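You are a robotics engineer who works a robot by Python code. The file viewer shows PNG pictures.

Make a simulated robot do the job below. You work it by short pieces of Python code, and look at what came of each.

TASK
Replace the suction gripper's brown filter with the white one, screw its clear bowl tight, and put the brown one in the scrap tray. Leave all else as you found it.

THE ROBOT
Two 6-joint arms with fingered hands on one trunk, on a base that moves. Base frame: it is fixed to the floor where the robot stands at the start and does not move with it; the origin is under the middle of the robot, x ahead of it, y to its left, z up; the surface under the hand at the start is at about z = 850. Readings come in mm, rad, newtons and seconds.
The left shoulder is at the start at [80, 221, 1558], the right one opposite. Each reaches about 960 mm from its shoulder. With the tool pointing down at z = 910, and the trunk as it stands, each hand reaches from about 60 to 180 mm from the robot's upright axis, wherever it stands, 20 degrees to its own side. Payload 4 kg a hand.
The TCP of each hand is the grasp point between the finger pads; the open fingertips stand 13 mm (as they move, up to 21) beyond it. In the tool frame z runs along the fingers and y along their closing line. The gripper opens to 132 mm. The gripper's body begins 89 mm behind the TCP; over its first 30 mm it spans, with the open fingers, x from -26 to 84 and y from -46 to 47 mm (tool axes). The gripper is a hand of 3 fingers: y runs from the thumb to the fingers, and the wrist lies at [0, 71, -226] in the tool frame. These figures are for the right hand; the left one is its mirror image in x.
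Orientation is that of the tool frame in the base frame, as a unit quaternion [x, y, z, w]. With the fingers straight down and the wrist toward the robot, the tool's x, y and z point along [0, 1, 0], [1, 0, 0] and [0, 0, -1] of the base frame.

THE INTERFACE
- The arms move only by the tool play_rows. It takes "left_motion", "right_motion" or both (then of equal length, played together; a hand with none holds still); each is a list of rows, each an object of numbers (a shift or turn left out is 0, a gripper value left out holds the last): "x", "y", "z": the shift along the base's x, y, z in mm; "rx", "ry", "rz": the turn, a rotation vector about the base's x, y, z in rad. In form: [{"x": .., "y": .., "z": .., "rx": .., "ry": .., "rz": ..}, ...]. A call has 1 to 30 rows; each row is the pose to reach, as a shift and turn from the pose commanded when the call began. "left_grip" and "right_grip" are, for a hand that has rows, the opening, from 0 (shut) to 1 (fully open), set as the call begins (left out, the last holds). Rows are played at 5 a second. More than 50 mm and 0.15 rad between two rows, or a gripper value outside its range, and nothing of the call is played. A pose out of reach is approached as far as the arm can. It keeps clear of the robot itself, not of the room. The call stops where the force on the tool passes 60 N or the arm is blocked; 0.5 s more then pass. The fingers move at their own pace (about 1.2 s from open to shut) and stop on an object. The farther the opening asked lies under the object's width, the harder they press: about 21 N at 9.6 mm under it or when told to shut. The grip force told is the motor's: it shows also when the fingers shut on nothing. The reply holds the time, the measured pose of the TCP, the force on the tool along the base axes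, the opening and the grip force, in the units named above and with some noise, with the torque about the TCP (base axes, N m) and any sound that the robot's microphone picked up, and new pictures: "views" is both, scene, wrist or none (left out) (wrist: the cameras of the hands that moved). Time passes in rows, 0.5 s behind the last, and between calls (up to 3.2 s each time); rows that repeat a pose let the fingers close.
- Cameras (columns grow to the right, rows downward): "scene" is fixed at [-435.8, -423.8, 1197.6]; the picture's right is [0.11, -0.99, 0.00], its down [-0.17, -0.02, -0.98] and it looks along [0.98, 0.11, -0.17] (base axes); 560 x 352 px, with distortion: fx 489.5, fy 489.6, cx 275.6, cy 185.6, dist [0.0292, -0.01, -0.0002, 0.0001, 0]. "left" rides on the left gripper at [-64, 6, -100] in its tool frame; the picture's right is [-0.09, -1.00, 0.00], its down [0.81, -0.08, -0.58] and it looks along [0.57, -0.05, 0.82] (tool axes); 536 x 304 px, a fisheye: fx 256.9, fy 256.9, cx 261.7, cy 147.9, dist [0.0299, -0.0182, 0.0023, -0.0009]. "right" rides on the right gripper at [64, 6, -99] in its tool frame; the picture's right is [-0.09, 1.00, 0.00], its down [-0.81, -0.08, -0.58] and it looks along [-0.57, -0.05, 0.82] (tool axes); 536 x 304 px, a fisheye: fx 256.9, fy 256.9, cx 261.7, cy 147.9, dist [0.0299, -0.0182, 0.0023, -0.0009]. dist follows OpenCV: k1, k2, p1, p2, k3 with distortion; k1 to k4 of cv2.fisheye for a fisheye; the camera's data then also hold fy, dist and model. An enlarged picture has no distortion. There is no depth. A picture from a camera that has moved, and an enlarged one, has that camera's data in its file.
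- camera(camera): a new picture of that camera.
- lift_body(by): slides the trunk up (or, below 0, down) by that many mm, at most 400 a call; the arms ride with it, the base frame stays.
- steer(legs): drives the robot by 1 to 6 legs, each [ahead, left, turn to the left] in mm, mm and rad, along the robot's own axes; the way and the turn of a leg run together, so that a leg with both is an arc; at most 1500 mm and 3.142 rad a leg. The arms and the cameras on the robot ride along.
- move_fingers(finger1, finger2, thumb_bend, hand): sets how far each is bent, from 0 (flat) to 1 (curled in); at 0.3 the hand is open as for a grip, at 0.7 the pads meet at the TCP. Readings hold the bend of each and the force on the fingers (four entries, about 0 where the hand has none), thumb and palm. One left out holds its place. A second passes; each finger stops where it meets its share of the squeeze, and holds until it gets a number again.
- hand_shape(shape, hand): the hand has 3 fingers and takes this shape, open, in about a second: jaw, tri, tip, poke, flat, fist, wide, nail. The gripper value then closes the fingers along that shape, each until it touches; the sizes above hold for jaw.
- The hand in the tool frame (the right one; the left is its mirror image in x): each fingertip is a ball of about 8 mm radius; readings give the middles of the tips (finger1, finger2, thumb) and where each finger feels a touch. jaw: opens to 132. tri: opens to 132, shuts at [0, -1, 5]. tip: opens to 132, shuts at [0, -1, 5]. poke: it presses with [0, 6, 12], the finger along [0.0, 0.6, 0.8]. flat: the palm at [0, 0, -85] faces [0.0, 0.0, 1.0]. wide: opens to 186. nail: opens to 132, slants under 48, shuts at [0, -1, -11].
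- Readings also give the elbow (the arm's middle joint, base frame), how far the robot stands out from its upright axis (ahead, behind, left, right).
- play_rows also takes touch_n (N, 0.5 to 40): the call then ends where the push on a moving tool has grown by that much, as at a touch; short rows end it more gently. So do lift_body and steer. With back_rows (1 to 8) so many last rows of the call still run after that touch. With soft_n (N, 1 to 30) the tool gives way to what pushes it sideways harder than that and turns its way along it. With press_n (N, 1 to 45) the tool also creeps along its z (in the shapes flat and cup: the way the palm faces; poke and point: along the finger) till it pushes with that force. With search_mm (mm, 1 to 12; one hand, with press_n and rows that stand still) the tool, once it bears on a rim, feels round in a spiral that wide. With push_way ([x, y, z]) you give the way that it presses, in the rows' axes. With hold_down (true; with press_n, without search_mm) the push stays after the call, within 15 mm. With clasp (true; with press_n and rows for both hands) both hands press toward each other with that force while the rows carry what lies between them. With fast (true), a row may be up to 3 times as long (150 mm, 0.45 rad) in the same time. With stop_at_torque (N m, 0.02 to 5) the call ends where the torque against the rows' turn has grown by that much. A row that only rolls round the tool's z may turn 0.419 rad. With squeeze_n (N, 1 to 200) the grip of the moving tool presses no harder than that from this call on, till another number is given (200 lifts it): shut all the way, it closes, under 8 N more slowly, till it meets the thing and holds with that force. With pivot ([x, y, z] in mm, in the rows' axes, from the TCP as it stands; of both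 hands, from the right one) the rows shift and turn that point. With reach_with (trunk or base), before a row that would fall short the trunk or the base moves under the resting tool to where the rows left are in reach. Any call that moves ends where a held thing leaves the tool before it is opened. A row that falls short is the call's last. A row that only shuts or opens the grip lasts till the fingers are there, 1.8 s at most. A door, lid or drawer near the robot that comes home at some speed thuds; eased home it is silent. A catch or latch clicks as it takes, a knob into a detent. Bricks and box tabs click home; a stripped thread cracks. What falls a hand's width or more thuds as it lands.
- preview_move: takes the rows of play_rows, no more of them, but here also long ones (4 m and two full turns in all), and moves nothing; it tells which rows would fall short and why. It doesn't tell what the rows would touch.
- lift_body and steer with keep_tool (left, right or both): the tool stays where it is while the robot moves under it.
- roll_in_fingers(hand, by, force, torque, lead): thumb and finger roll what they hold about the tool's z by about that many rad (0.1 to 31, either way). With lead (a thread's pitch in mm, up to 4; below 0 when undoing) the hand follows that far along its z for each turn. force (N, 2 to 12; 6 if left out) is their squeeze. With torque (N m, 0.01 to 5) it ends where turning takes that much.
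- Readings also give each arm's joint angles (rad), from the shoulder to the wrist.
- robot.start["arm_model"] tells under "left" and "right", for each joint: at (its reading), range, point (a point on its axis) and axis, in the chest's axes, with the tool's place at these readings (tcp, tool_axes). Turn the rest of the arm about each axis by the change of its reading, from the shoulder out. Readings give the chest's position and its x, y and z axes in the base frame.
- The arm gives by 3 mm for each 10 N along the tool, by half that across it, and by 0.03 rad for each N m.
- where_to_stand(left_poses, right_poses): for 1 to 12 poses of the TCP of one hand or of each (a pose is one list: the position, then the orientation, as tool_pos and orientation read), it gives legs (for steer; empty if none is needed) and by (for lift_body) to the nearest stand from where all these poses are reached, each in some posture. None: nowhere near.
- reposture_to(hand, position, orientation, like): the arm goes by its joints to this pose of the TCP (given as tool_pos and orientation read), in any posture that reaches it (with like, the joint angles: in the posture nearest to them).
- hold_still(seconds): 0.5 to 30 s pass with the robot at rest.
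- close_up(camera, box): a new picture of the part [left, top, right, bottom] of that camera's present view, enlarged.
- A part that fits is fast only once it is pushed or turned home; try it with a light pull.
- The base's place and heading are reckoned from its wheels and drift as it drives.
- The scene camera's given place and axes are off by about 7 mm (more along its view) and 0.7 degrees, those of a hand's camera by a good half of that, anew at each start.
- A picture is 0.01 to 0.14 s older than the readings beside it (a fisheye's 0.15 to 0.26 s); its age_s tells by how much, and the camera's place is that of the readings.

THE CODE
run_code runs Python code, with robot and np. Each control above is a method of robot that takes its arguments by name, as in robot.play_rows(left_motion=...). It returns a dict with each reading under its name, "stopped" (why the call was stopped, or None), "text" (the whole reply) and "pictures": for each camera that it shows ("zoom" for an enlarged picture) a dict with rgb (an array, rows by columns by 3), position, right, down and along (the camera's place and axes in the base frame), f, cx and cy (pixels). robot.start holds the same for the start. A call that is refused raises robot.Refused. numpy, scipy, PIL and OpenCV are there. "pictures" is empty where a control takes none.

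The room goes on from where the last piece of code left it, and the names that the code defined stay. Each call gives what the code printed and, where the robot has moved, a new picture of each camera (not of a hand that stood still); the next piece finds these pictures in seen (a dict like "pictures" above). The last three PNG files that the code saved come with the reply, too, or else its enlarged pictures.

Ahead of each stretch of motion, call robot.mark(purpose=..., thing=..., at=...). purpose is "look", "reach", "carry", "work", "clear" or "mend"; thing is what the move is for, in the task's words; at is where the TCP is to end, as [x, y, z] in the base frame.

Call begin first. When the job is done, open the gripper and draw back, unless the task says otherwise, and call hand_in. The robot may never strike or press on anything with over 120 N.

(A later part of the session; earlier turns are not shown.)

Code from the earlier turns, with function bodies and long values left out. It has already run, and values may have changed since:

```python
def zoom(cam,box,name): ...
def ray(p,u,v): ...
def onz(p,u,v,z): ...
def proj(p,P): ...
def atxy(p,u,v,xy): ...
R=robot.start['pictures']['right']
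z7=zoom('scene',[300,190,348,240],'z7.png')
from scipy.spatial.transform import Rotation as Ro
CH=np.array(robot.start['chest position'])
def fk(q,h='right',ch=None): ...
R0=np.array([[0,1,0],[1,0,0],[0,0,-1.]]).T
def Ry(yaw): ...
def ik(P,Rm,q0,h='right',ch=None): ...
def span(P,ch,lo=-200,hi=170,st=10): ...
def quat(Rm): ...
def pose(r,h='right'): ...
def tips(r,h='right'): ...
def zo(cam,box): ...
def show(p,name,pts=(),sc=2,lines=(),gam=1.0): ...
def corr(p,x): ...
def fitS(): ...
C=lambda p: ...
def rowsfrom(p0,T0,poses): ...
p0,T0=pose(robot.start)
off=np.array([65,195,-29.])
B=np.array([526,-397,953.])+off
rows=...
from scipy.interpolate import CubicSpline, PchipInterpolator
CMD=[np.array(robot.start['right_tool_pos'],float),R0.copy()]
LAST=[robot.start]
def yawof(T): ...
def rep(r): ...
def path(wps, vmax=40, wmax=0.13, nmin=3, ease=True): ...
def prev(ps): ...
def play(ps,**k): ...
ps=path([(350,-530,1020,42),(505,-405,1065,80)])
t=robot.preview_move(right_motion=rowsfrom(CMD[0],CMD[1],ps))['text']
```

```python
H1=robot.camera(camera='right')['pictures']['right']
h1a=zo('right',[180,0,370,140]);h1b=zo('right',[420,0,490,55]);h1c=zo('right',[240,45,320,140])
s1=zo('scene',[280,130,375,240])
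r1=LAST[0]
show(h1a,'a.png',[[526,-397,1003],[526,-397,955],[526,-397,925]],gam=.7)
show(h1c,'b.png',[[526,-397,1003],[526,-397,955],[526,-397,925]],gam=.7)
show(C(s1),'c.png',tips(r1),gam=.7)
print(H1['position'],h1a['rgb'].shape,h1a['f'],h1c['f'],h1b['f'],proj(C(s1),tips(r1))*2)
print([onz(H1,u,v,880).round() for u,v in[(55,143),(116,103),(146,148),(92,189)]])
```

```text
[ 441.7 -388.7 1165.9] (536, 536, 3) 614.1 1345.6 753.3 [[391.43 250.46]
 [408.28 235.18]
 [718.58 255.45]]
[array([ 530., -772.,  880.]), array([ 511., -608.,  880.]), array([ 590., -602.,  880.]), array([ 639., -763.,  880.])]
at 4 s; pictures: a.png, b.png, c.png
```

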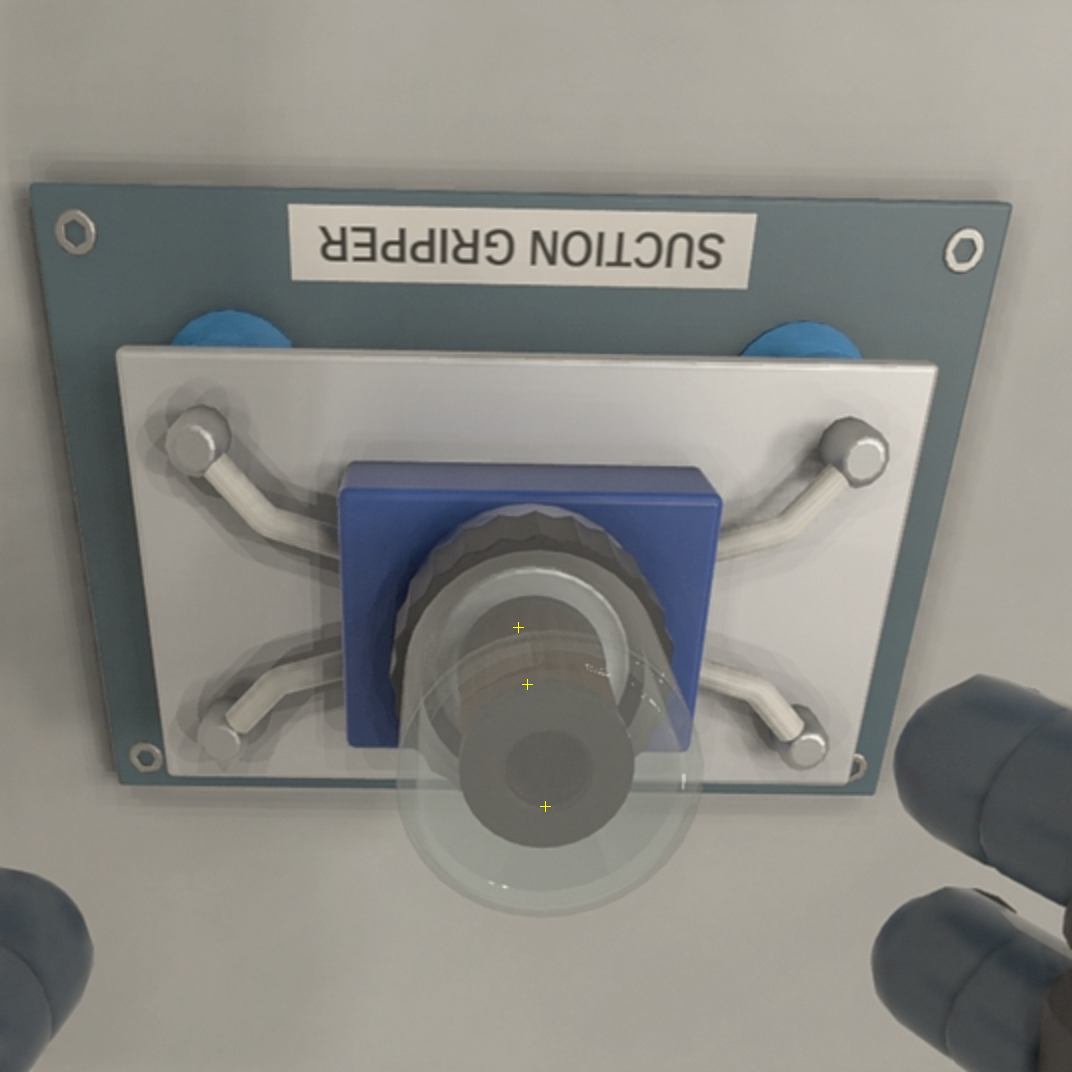

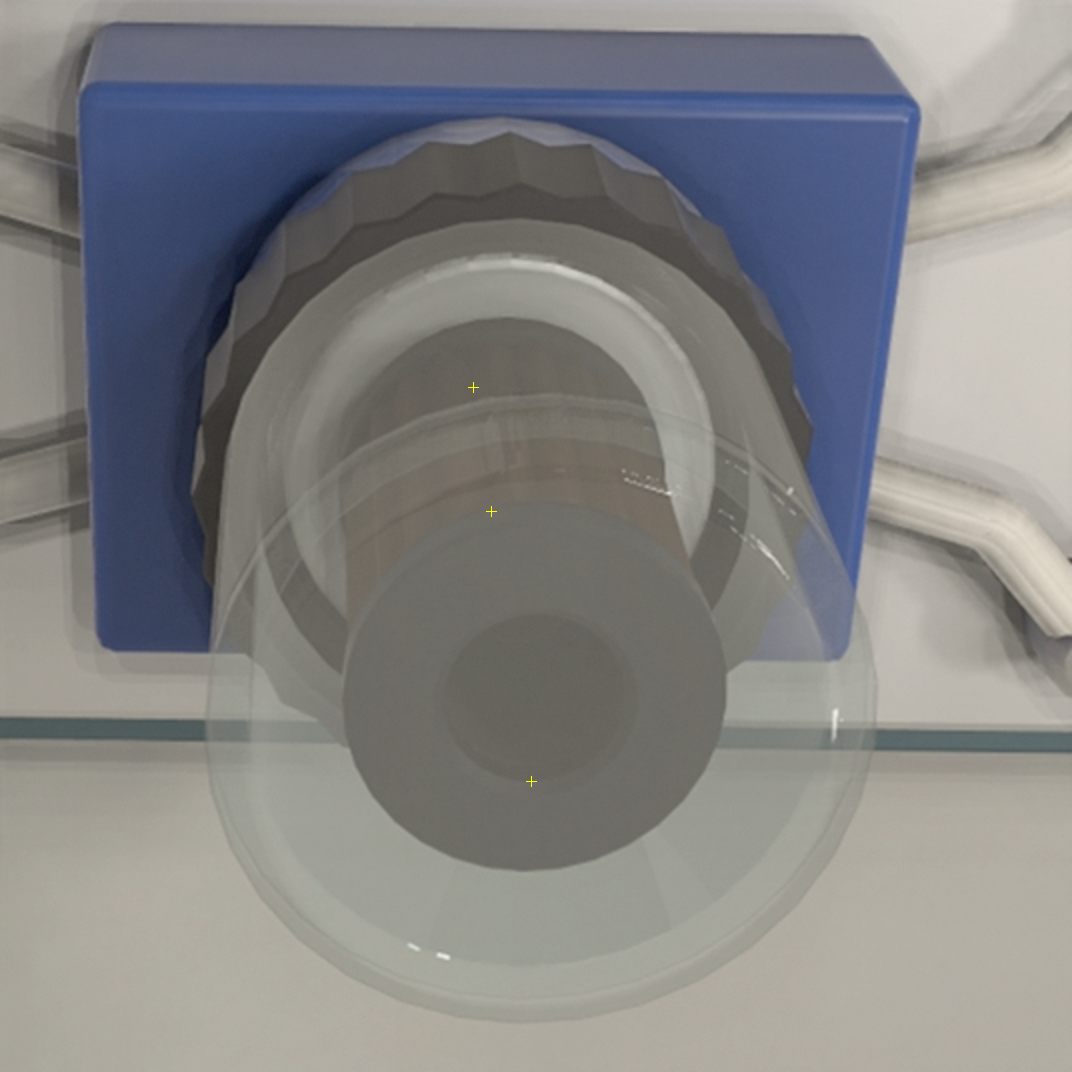

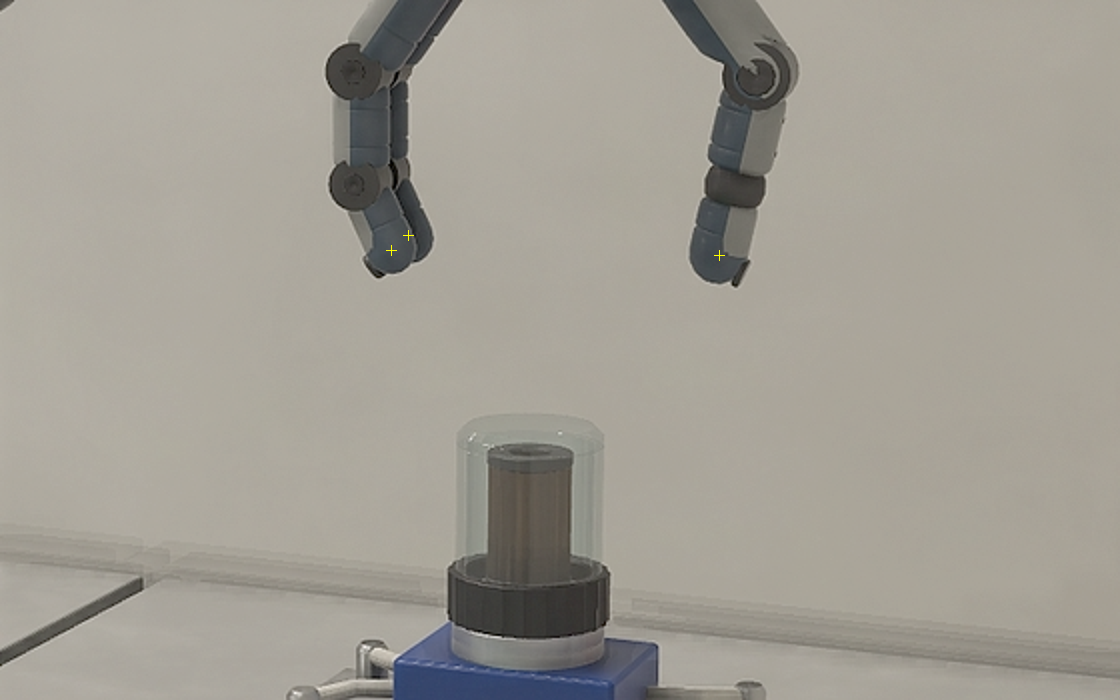

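```python
print('filter top',onz(h1c,535/2,688/2,994),'edge',np.linalg.norm(onz(h1c,343/2,700/2,994)-onz(h1c,726/2,680/2,994)))
pc=[onz(h1a,u/2,v/2,856) for u,v in[(31,184),(1012,203),(875,794),(119,783)]];print(pc,np.mean(pc,0))
robot.mark(purpose='reach',thing='clear bowl',at=[505,-405,1065])
r=robot.steer(legs=[[-55,-155,0]],keep_tool='right');rep(r);print(r['robot x, y, heading'],r['left_tool_pos'])
r2=r;CMD[0],CMD[1]=pose(r)
H2=robot.camera(camera='right')['pictures']['right']
h2c=zo('right',[240,45,320,140]);h2b=zo('right',[420,0,490,55]);h2f=zo('right',[130,70,430,200])
s2=zo('scene',[280,130,375,240])
show(h2c,'a.png',[[526,-397,994]],gam=.7);show(h2f,'b.png',tips(r),gam=.7);show(C(s2),'c.png',tips(r),gam=.7)
print(proj(h2f,tips(r))*2,proj(C(s2),tips(r))*2)
```

```text
filter top [ 523.76 -395.55  994.  ] edge 26.650517837143422
[array([ 429.5, -475.9,  856. ]), array([ 489.1, -275.4,  856. ]), array([ 623.49, -314.73,  856.  ]), array([ 562.96, -516.37,  856.  ])] [ 526.26 -395.6   856.  ]
t 7.5 stop None | p [ 503.  -406.4 1066.8] yaw 80.1 z-ax [-0.1   0.12] F [0.4, 0.3, -0.5] M [-0.02, 0.0, -0.01] w 82.6 gf 0.0
   tips [[11.4, 48.6, 6.6], [-12.6, 49.3, 5.1], [0.3, -48.8, 5.4]] ff [0.1, 0.0, 0.0, 0.0, 0.1, 0.0] q [-0.08, 0.321, 0.0, 1.595, -0.749, -1.991, -1.611] chest [-51.7, -154.8, 1557.8]
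[-58.5, -153.5, 0.001] [544.0, 65.3, 942.7]
[[782.66 438.1 ]
 [768.04 578.06]
 [153.78 556.02]] [[396.19 250.9 ]
 [412.34 235.41]
 [724.06 254.86]]
at 7 s; pictures: scene, left, a.png, b.png, c.png
```

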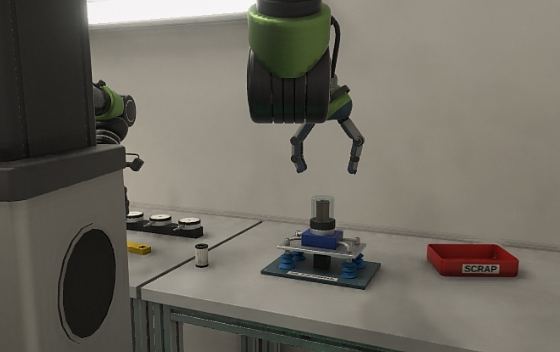

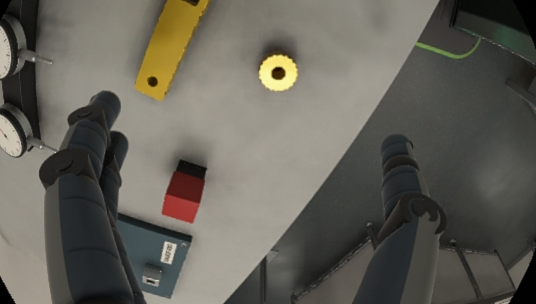

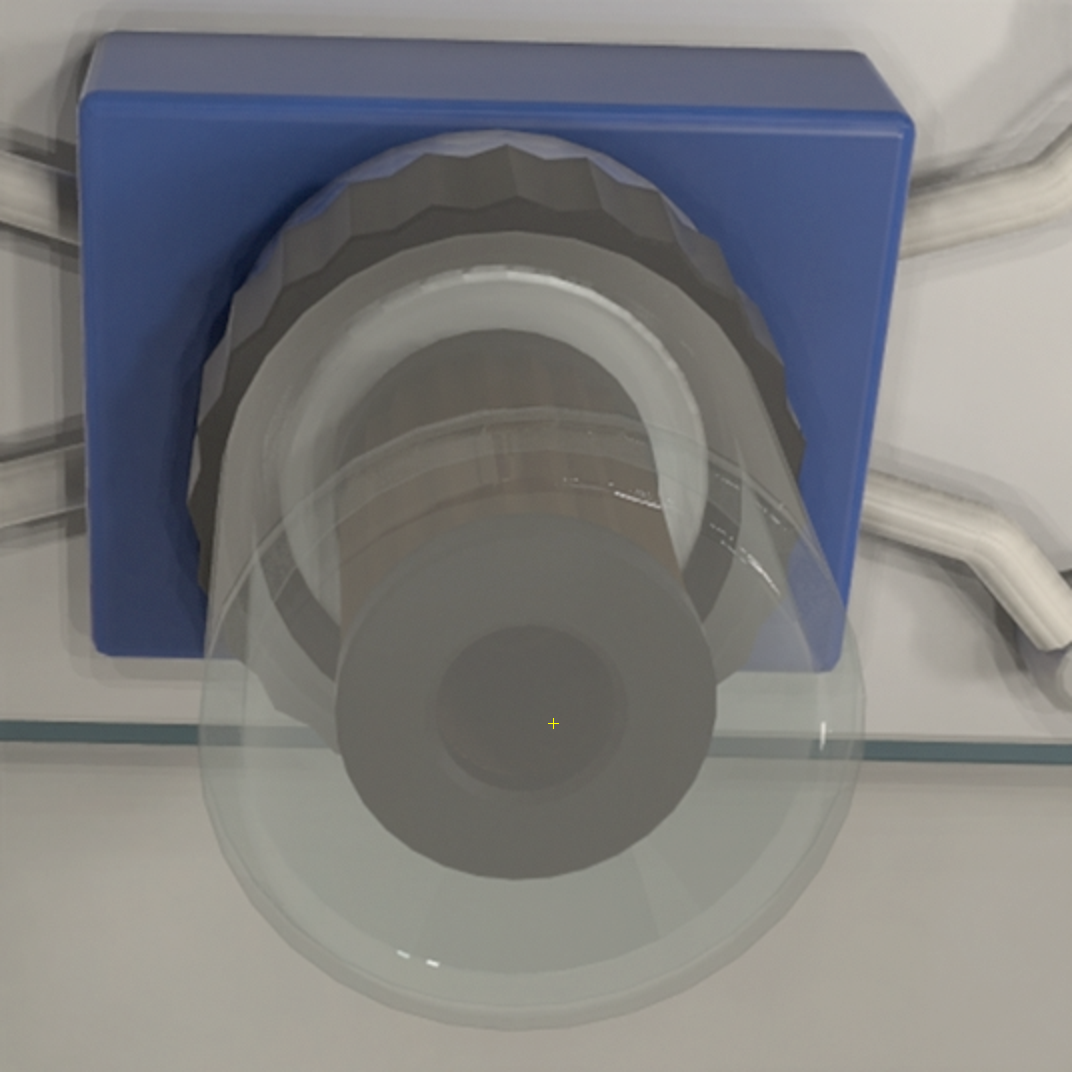

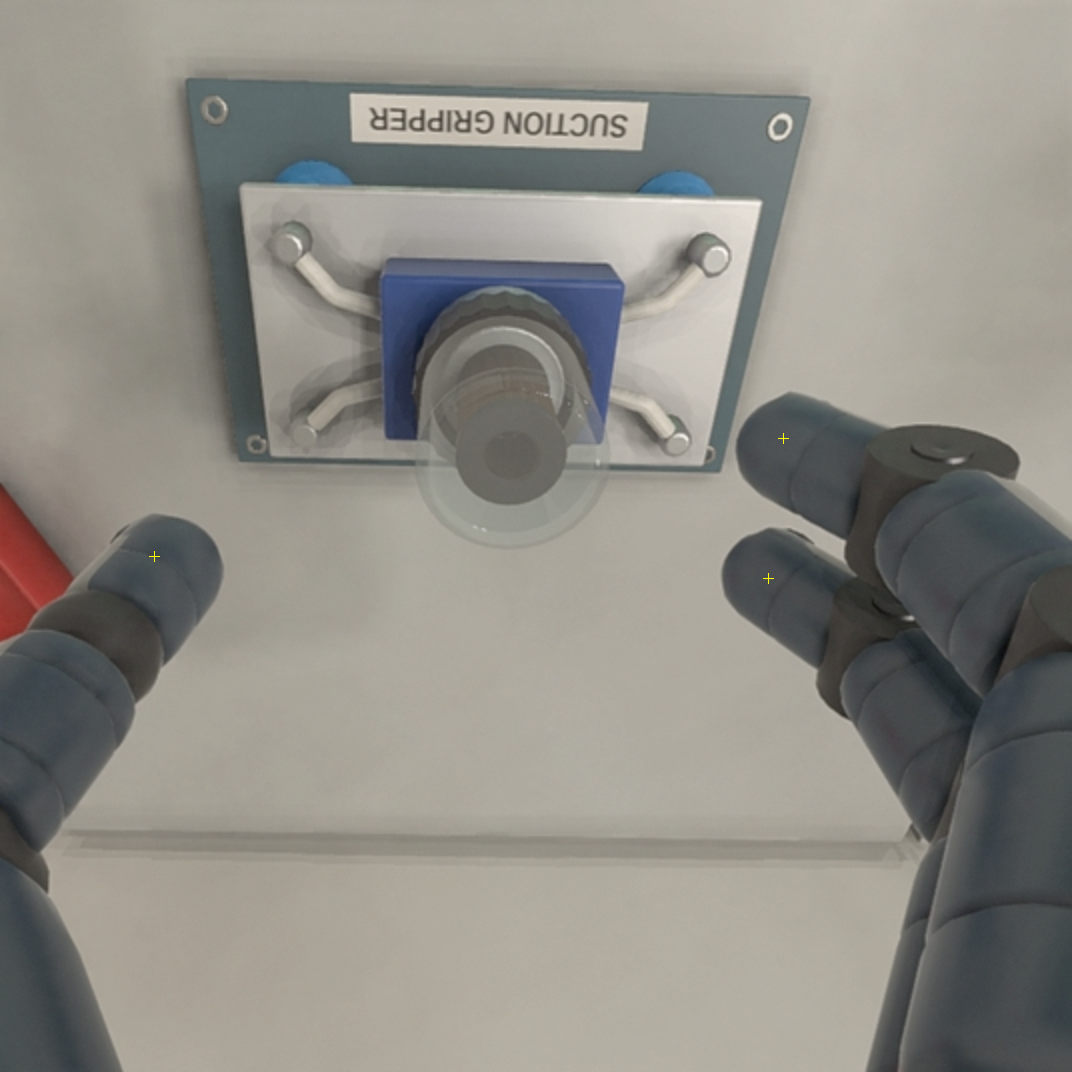

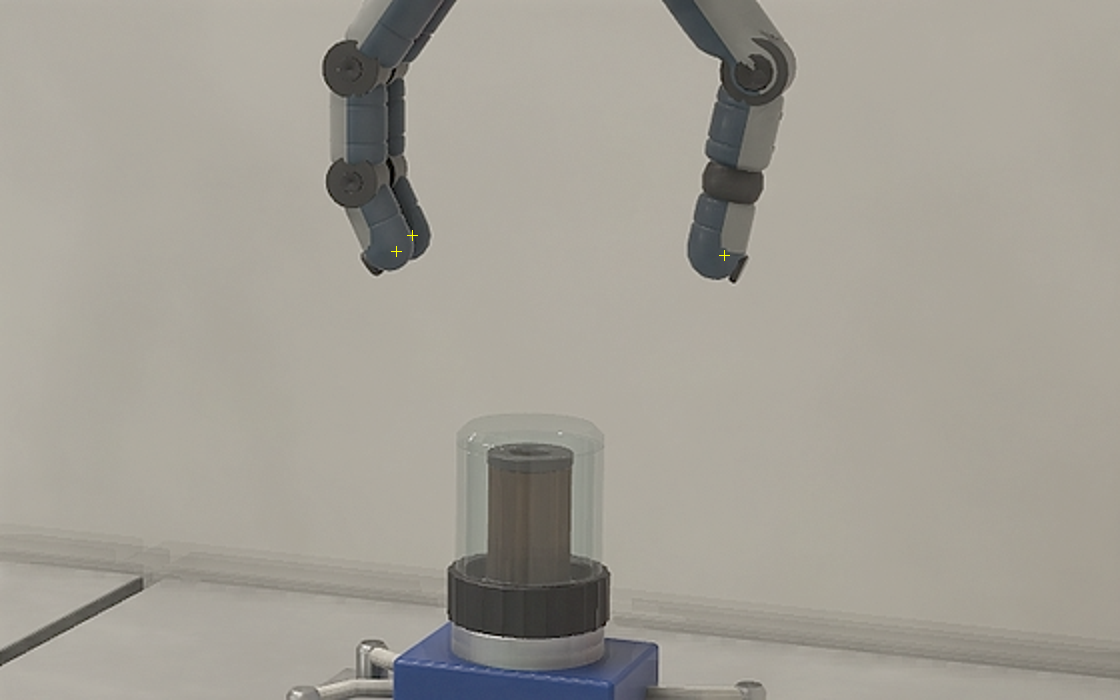

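```python
B=onz(h2c,526.5/2,697/2,994);print(B)
Wp=onz(h2b,0,0,894)
show(h2b,'a.png',[[523,-149,894],[523,-149,850]],gam=.7)
CHn=np.array(r['chest position'])
print(span([B[0],B[1],955],CHn,lo=0,hi=186,st=5));print(span([B[0],B[1],965],CHn,lo=0,hi=186,st=5))
ps=path([(B[0]-1.5,B[1]-.5,1030,70),(B[0],B[1],1005,62),(B[0],B[1],954,42)],vmax=20,wmax=.11)
t=robot.preview_move(right_motion=rowsfrom(CMD[0],CMD[1],ps))['text'];print(len(ps),t)
if t.startswith('every row'):
    robot.mark(purpose='reach',thing='clear bowl',at=[B[0],B[1],954])
    r=play(ps,right_grip=0.55)
    s3=zo('scene',[280,170,375,250]);show(C(s3),'c.png',tips(r),gam=.7)
    h3=zo('right',[150,30,380,250]);show(h3,'b.png',list(tips(r))+[[B[0],B[1],994]],gam=.7)
```

```text
[ 523.59 -398.35  994.  ]
........+#######################+.....
.........+######################+.....
9 every row is in reach
right fingertips at the last pose, as now bent (base frame): [[552.0, -357.0, 948.0], [568.0, -374.0, 948.0], [487.0, -431.0, 949.0]]
t 9.7 stop None | p [ 522.7 -398.8  953.4] yaw 41.8 z-ax [ 0.01 -0.26] F [0.5, 0.7, 0.3] M [0.01, -0.02, 0.0] w 72.2 gf 0.0
   tips [[12.8, 43.4, 4.4], [-11.4, 44.0, 4.8], [-0.3, -45.1, 3.7]] ff [0.0, 0.1, 0.0, 0.1, 0.0, 0.1] q [-0.047, 0.494, 0.0, 0.997, -0.471, -2.016, -0.773] chest [-49.9, -155.1, 1557.3]
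   > right joints allow a turn about the tool's z of: [0.0, -2.269]
at 10 s; pictures: scene, right, a.png, c.png, b.png
```

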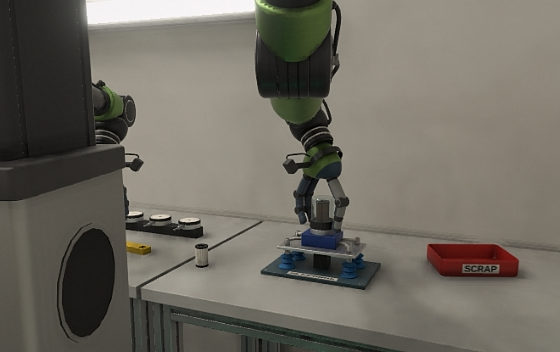

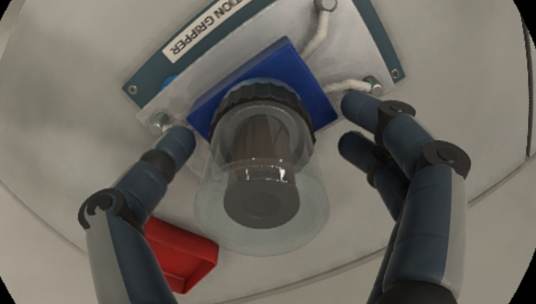

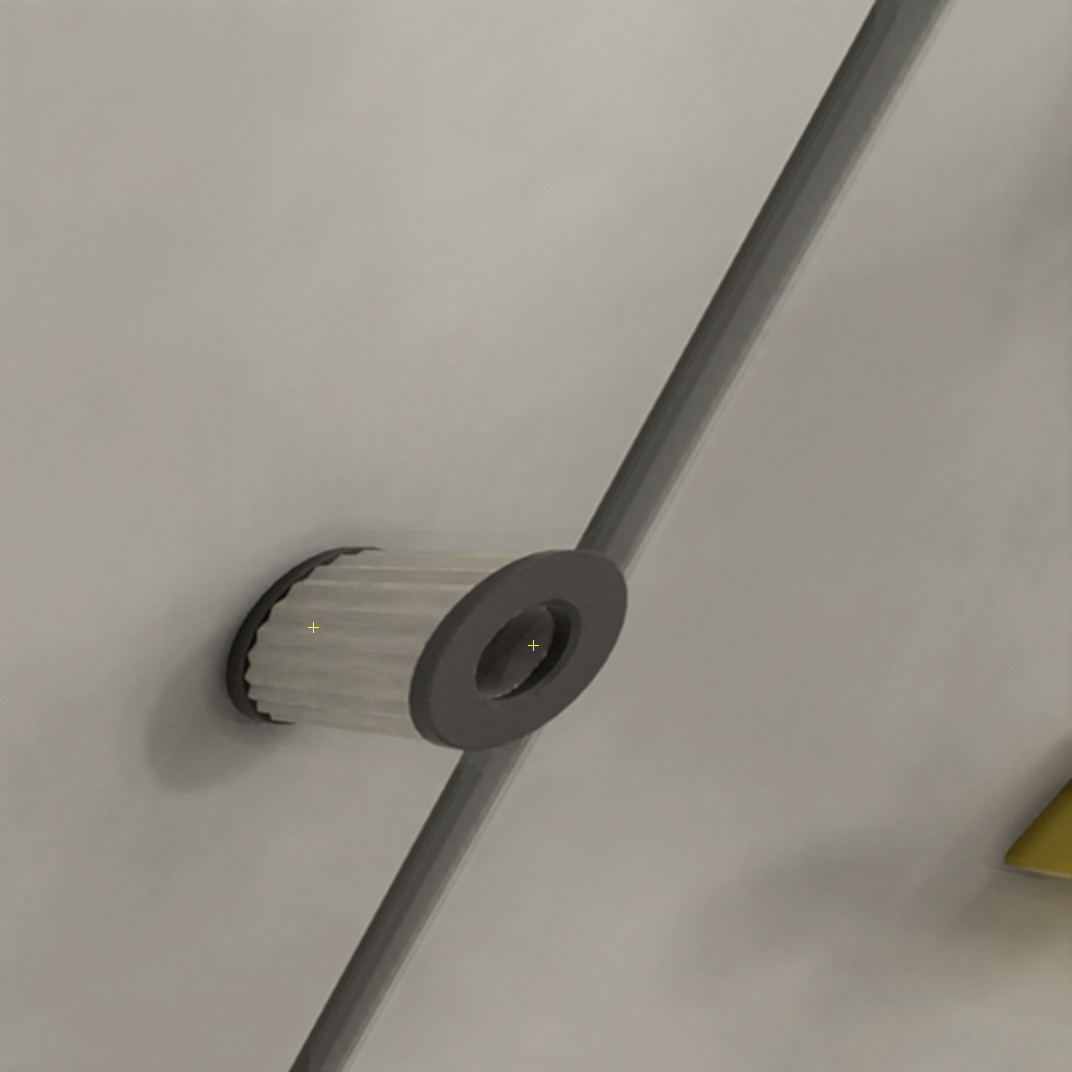

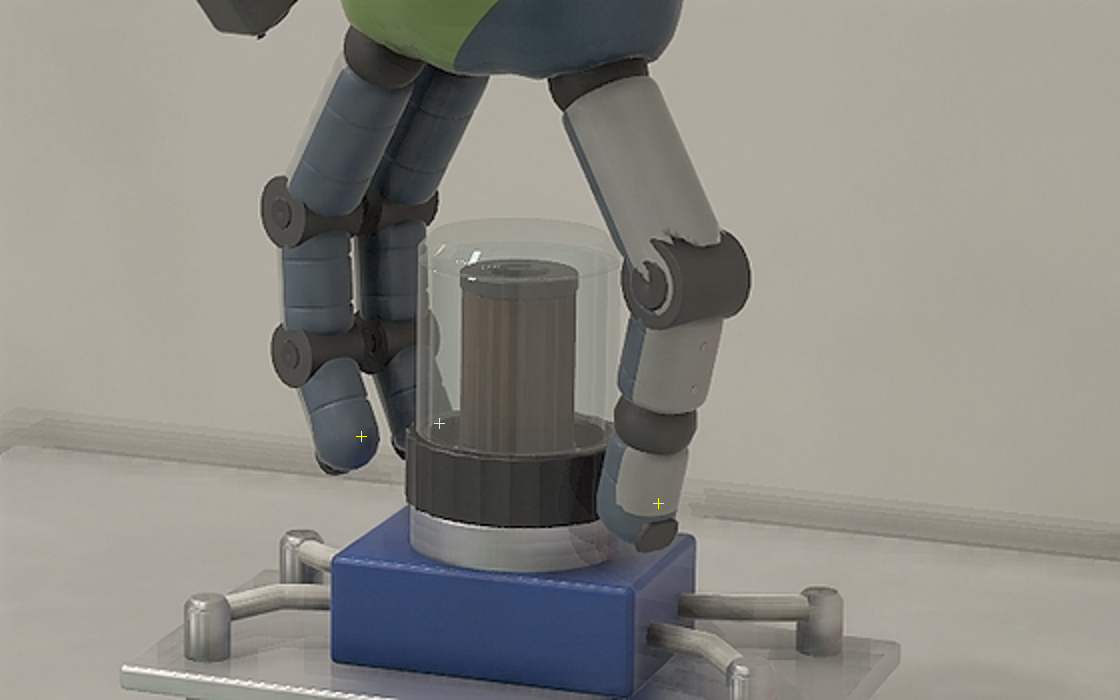

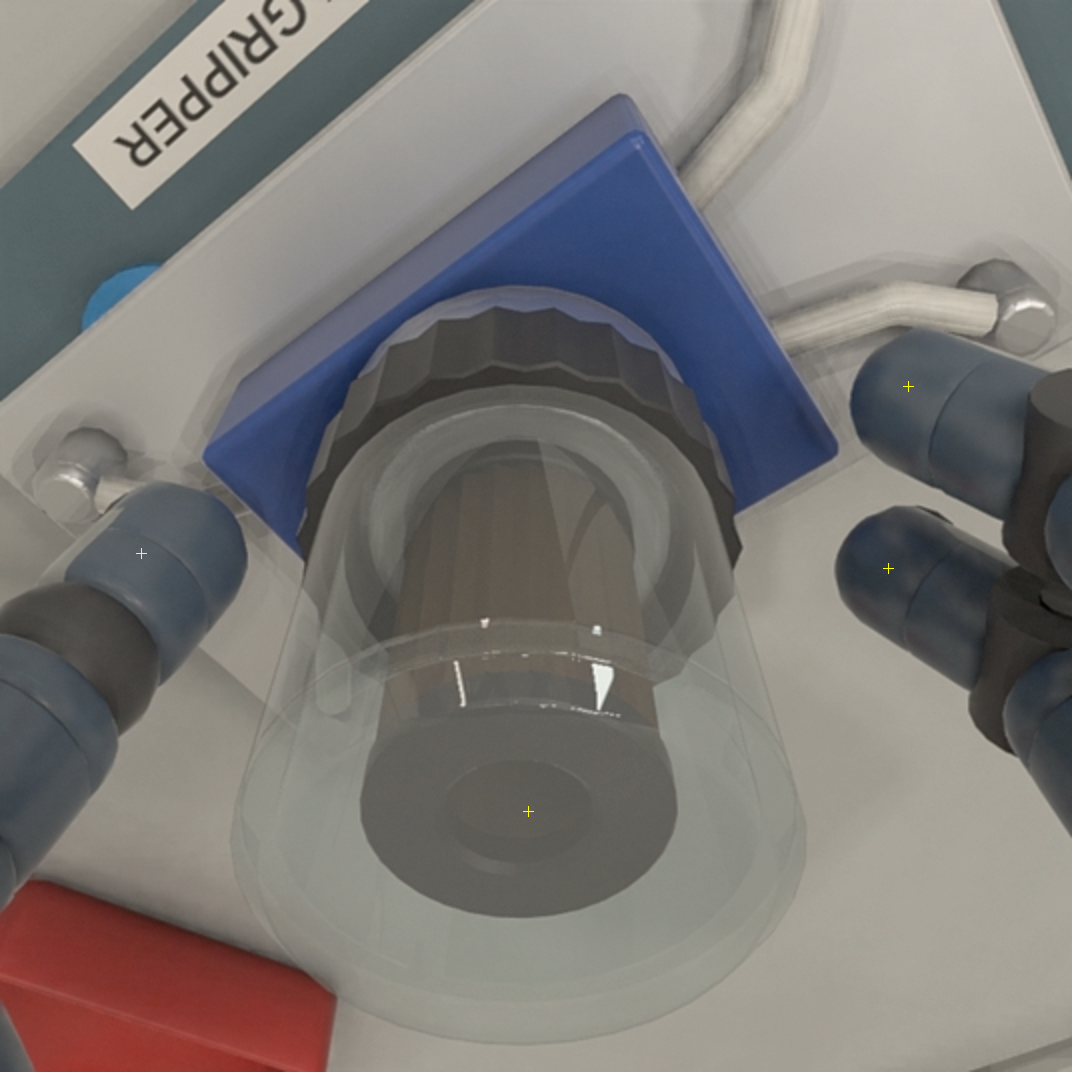

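```python
def circ(P):
    P=np.array(P)[:,:2];A=np.c_[2*P,np.ones(3)];s=np.linalg.solve(A,(P**2).sum(1));return s[:2],np.sqrt(s[2]+s[:2]@s[:2])
print('cam',onz(h3,519/2,806/2,994))
robot.mark(purpose='reach',thing='clear bowl',at=list(CMD[0]))
r=play([(CMD[0],CMD[1])],right_grip=0.0)
print(circ(tips(r)),circ(r['right_fingertips']),CMD[0])
print(r['text'])
s3=zo('scene',[280,170,375,250]);show(C(s3),'c.png',tips(r),gam=.7)
h3=zo('right',[150,30,380,250]);show(h3,'b.png',list(tips(r))+[[B[0],B[1],994]],gam=.7)
```

```text
cam [ 522.61 -398.33  994.  ]
t 12.4 stop None | p [ 523.4 -398.   951.8] yaw 41.8 z-ax [0. 0.] F [-3.2, 2.4, -0.4] M [0.08, -0.05, -0.09] w 43.7 gf 21.1
   tips [[12.3, 25.3, 5.4], [-11.8, 25.1, 4.7], [-0.2, -33.8, 3.6]] ff [10.0, 10.0, 0.1, 0.0, 20.3, 0.0] q [-0.045, 0.492, 0.0, 0.997, -0.468, -2.016, -0.775] chest [-49.8, -155.1, 1557.2]
   > right joints allow a turn about the tool's z of: [0.0, -2.269]
(array([ 520.79, -399.69]), np.float64(30.73473491758274)) (array([ 0.48, -3.07]), np.float64(30.734734917582912)) [ 523.59 -398.35  954.  ]
time: 12.4
left_tool_pos: [545.2, 65.4, 941.9]
left_orientation: [0.707, 0.707, 0.0, -0.001]
left_force: [-0.8, 0.3, -0.2]
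left_mean force: [-0.11, -0.04, -0.16]
left_wrist_torque: [-0.01, 0.01, 0.0]
left_grip_width: 131.8
left_grip_force: 0.2
left_shape: jaw
left_bend: [0.3, 0.3, 0.3]
left_finger forces: [0.0, 0.1, 0.1, 0.0, 0.0, 0.0]
left_fingertips: [[-11.7, 74.9, 4.6], [12.3, 74.2, 5.0], [0.0, -75.1, 4.3]]
left_joint angles: [0.0, 0.677, 0.0, 0.649, 0.0, -2.021, 0.002]
left_elbow: [287.4, 65.0, 1290.2]
right_tool_pos: [523.4, -398.0, 951.8]
right_orientation: [0.408, 0.913, 0.0, 0.0]
right_force: [-3.2, 2.4, -0.4]
right_mean force: [-0.17, 0.32, -0.08]
right_wrist_torque: [0.08, -0.05, -0.09]
right_grip_width: 43.7
right_grip_force: 21.1
right_shape: jaw
right_bend: [0.6, 0.6, 0.54]
right_finger forces: [10.0, 10.0, 0.1, 0.0, 20.3, 0.0]
right_fingertips: [[12.3, 25.3, 5.4], [-11.8, 25.1, 4.7], [-0.2, -33.8, 3.6]]
right_touch: [[10.4, 20.1, 5.1], [-10.0, 19.6, 5.4], [-1.1, -27.7, 2.2]]
right_joint angles: [-0.045, 0.492, 0.0, 0.997, -0.468, -2.016, -0.775]
right_elbow: [235.1, -367.1, 1246.2]
right joints allow a turn about the tool's z of: [0.0, -2.269]
trunk travel left (down, up): [-811.0, 29.0]
robot x, y, heading: [-58.5, -153.3, 0.001]
stands out: [726.0, 290.0, 293.0, 299.0]
chest position: [-49.8, -155.1, 1557.2]
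chest axes: [[1.0, -0.0016, -0.0035], [0.0016, 1.0, 0.0], [0.0035, 0.0, 1.0]]
at 12 s; pictures: scene, right, c.png, b.png
```

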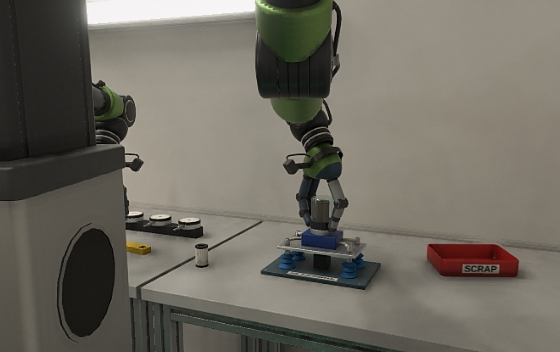

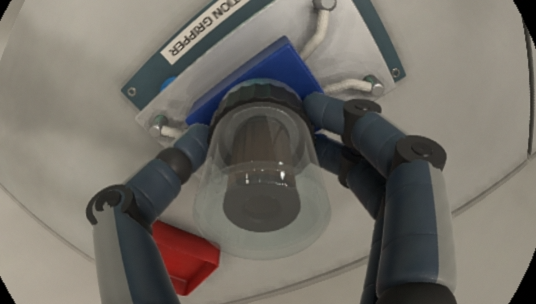

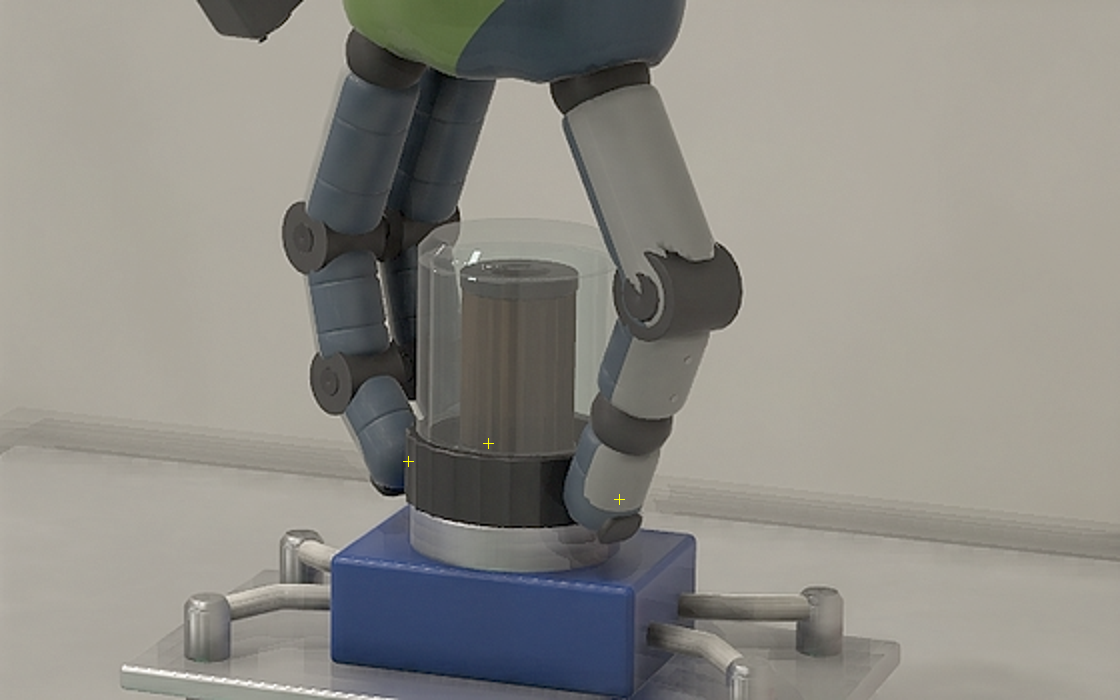

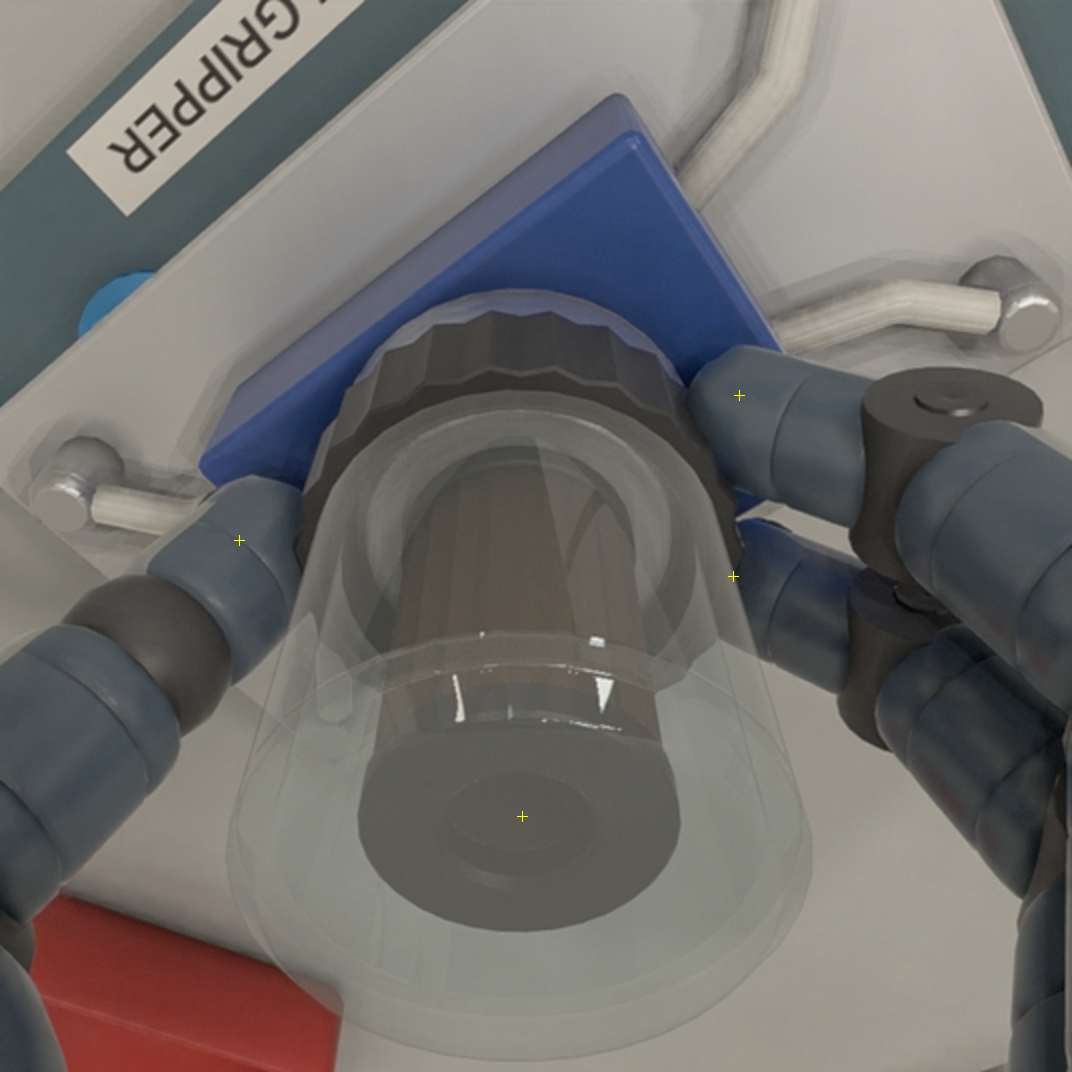

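```python
AX=np.array([521.4,-399.5])
def turn(dyaw,step=.2,dz=0,ease=True,ax=None):
    ax=AX if ax is None else ax
    tot=np.radians(dyaw);n=max(2,int(np.ceil(abs(tot)/step))+(1 if ease else 0));w=np.ones(n)
    if ease and n>3: w[0]=w[-1]=.5
    u=np.cumsum(w)/w.sum();A=np.r_[ax,CMD[0][2]];o=[]
    for s in u:
        Q=Ro.from_rotvec([0,0,tot*s]).as_matrix();o.append((A+Q@(CMD[0]-A)+[0,0,dz*s],Q@CMD[1]))
    return o
robot.mark(purpose='work',thing='clear bowl',at=list(CMD[0]))
r=play(turn(7,step=.05,ease=False))
print(r['right_touch'],circ(tips(r)))
h4=zo('right',[150,30,380,250]);show(h4,'b.png',gam=.7)
s4=zo('scene',[300,190,348,240]);show(s4,'c.png',gam=.6);show(z7,'a.png',gam=.6)
```

```text
t 13.5 stop None | p [ 523.4 -398.2  952. ] yaw 48.2 z-ax [-0.08 -0.21] F [-2.3, 2.3, -1.8] M [0.04, -0.08, -0.36] w 43.3 gf 20.3
   tips [[12.3, 25.3, 5.4], [-11.8, 25.1, 4.7], [-0.2, -33.8, 3.6]] ff [10.3, 10.0, 0.0, 0.0, 20.5, 0.1] q [-0.058, 0.473, 0.0, 1.03, -0.52, -1.981, -0.878] chest [-49.5, -155.2, 1557.3]
   > right joints allow a turn about the tool's z of: [0.0, -2.094]
[[9.0, 20.5, 5.7], [-9.3, 20.1, 5.0], [0.1, -28.1, 2.7]] (array([ 520.99, -400.19]), np.float64(30.73176454577998))
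at 13 s; pictures: scene, right, b.png, c.png, a.png
```

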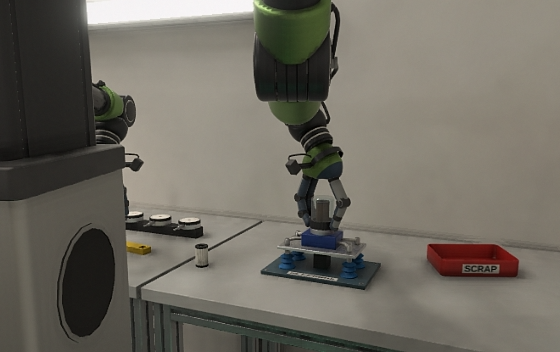

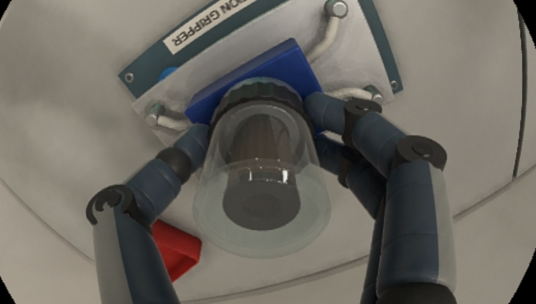

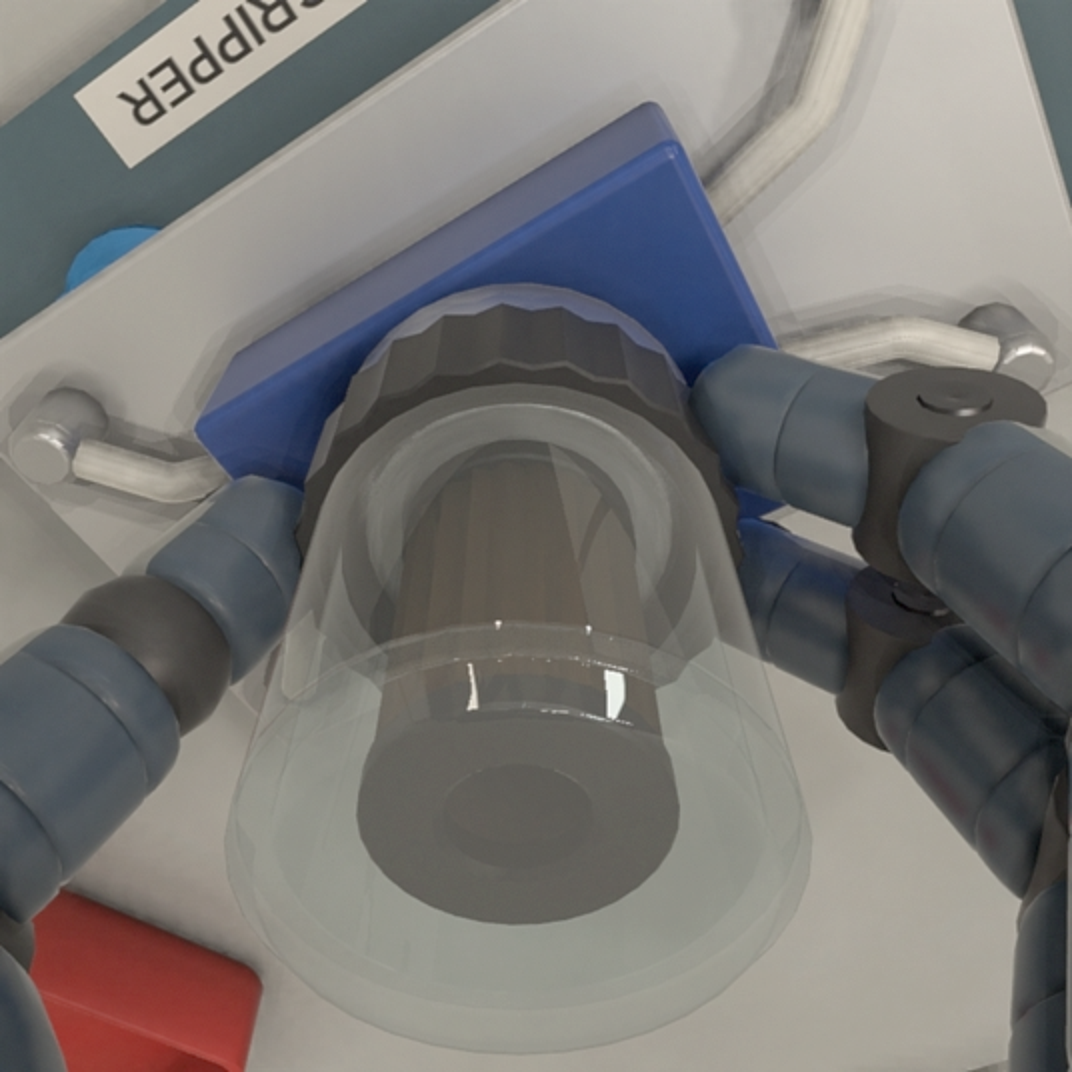

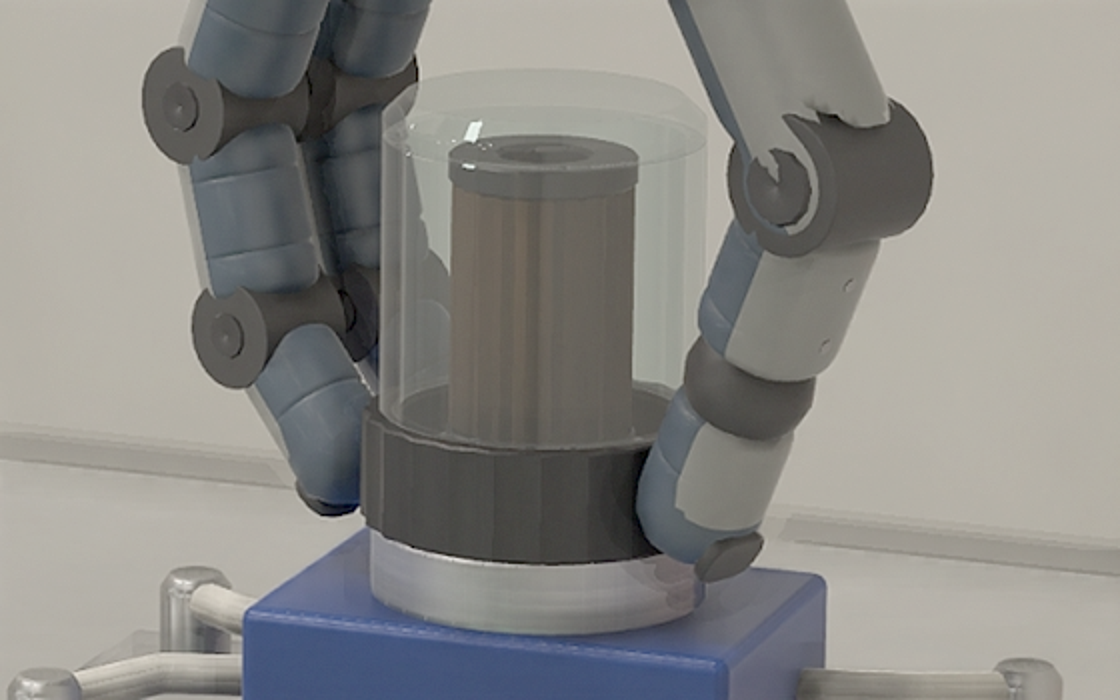

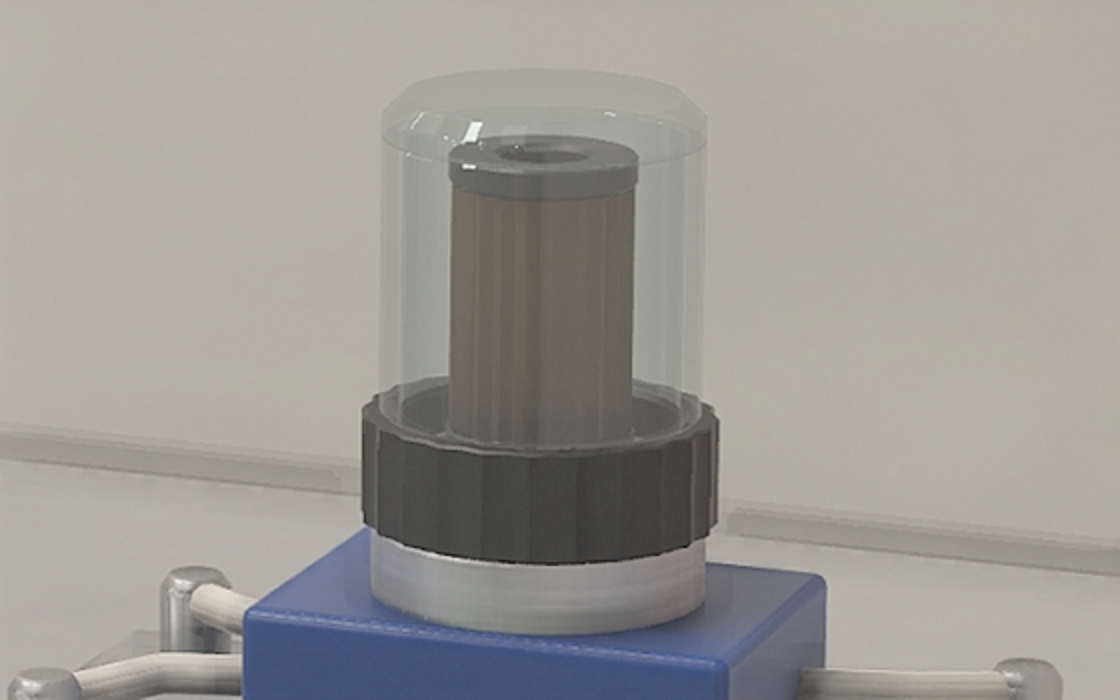

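```python
r=play(turn(117,step=.2,dz=1.3))
print(r['right_touch'],circ(tips(r)),CMD[0])
h4=zo('right',[150,30,380,250]);show(h4,'b.png',gam=.7)
s4=zo('scene',[300,190,348,240]);show(s4,'c.png',gam=.6)
```

```text
t 16.3 stop None | p [ 519.  -399.9  954.3] yaw 166.2 z-ax [-0.2 -0.3] F [-0.7, -4.0, -4.6] M [0.0, 0.06, -0.04] w 43.7 gf 21.2
   tips [[12.3, 25.3, 5.4], [-11.8, 25.1, 4.7], [-0.2, -33.8, 3.6]] ff [9.7, 10.1, 0.0, 0.0, 19.7, 0.0] q [0.012, 0.11, 0.0, 1.546, -0.185, -0.979, -2.866] chest [-51.4, -155.6, 1559.0]
   > right joints allow a turn about the tool's z of: [2.094, 0.0]
[[9.2, 20.5, 5.1], [-9.7, 20.7, 4.6], [-0.4, -27.9, 2.6]] (array([ 521.85, -401.13]), np.float64(30.736642170369255)) [ 519.22 -398.32  955.3 ]
at 16 s; pictures: scene, right, b.png, c.png
```

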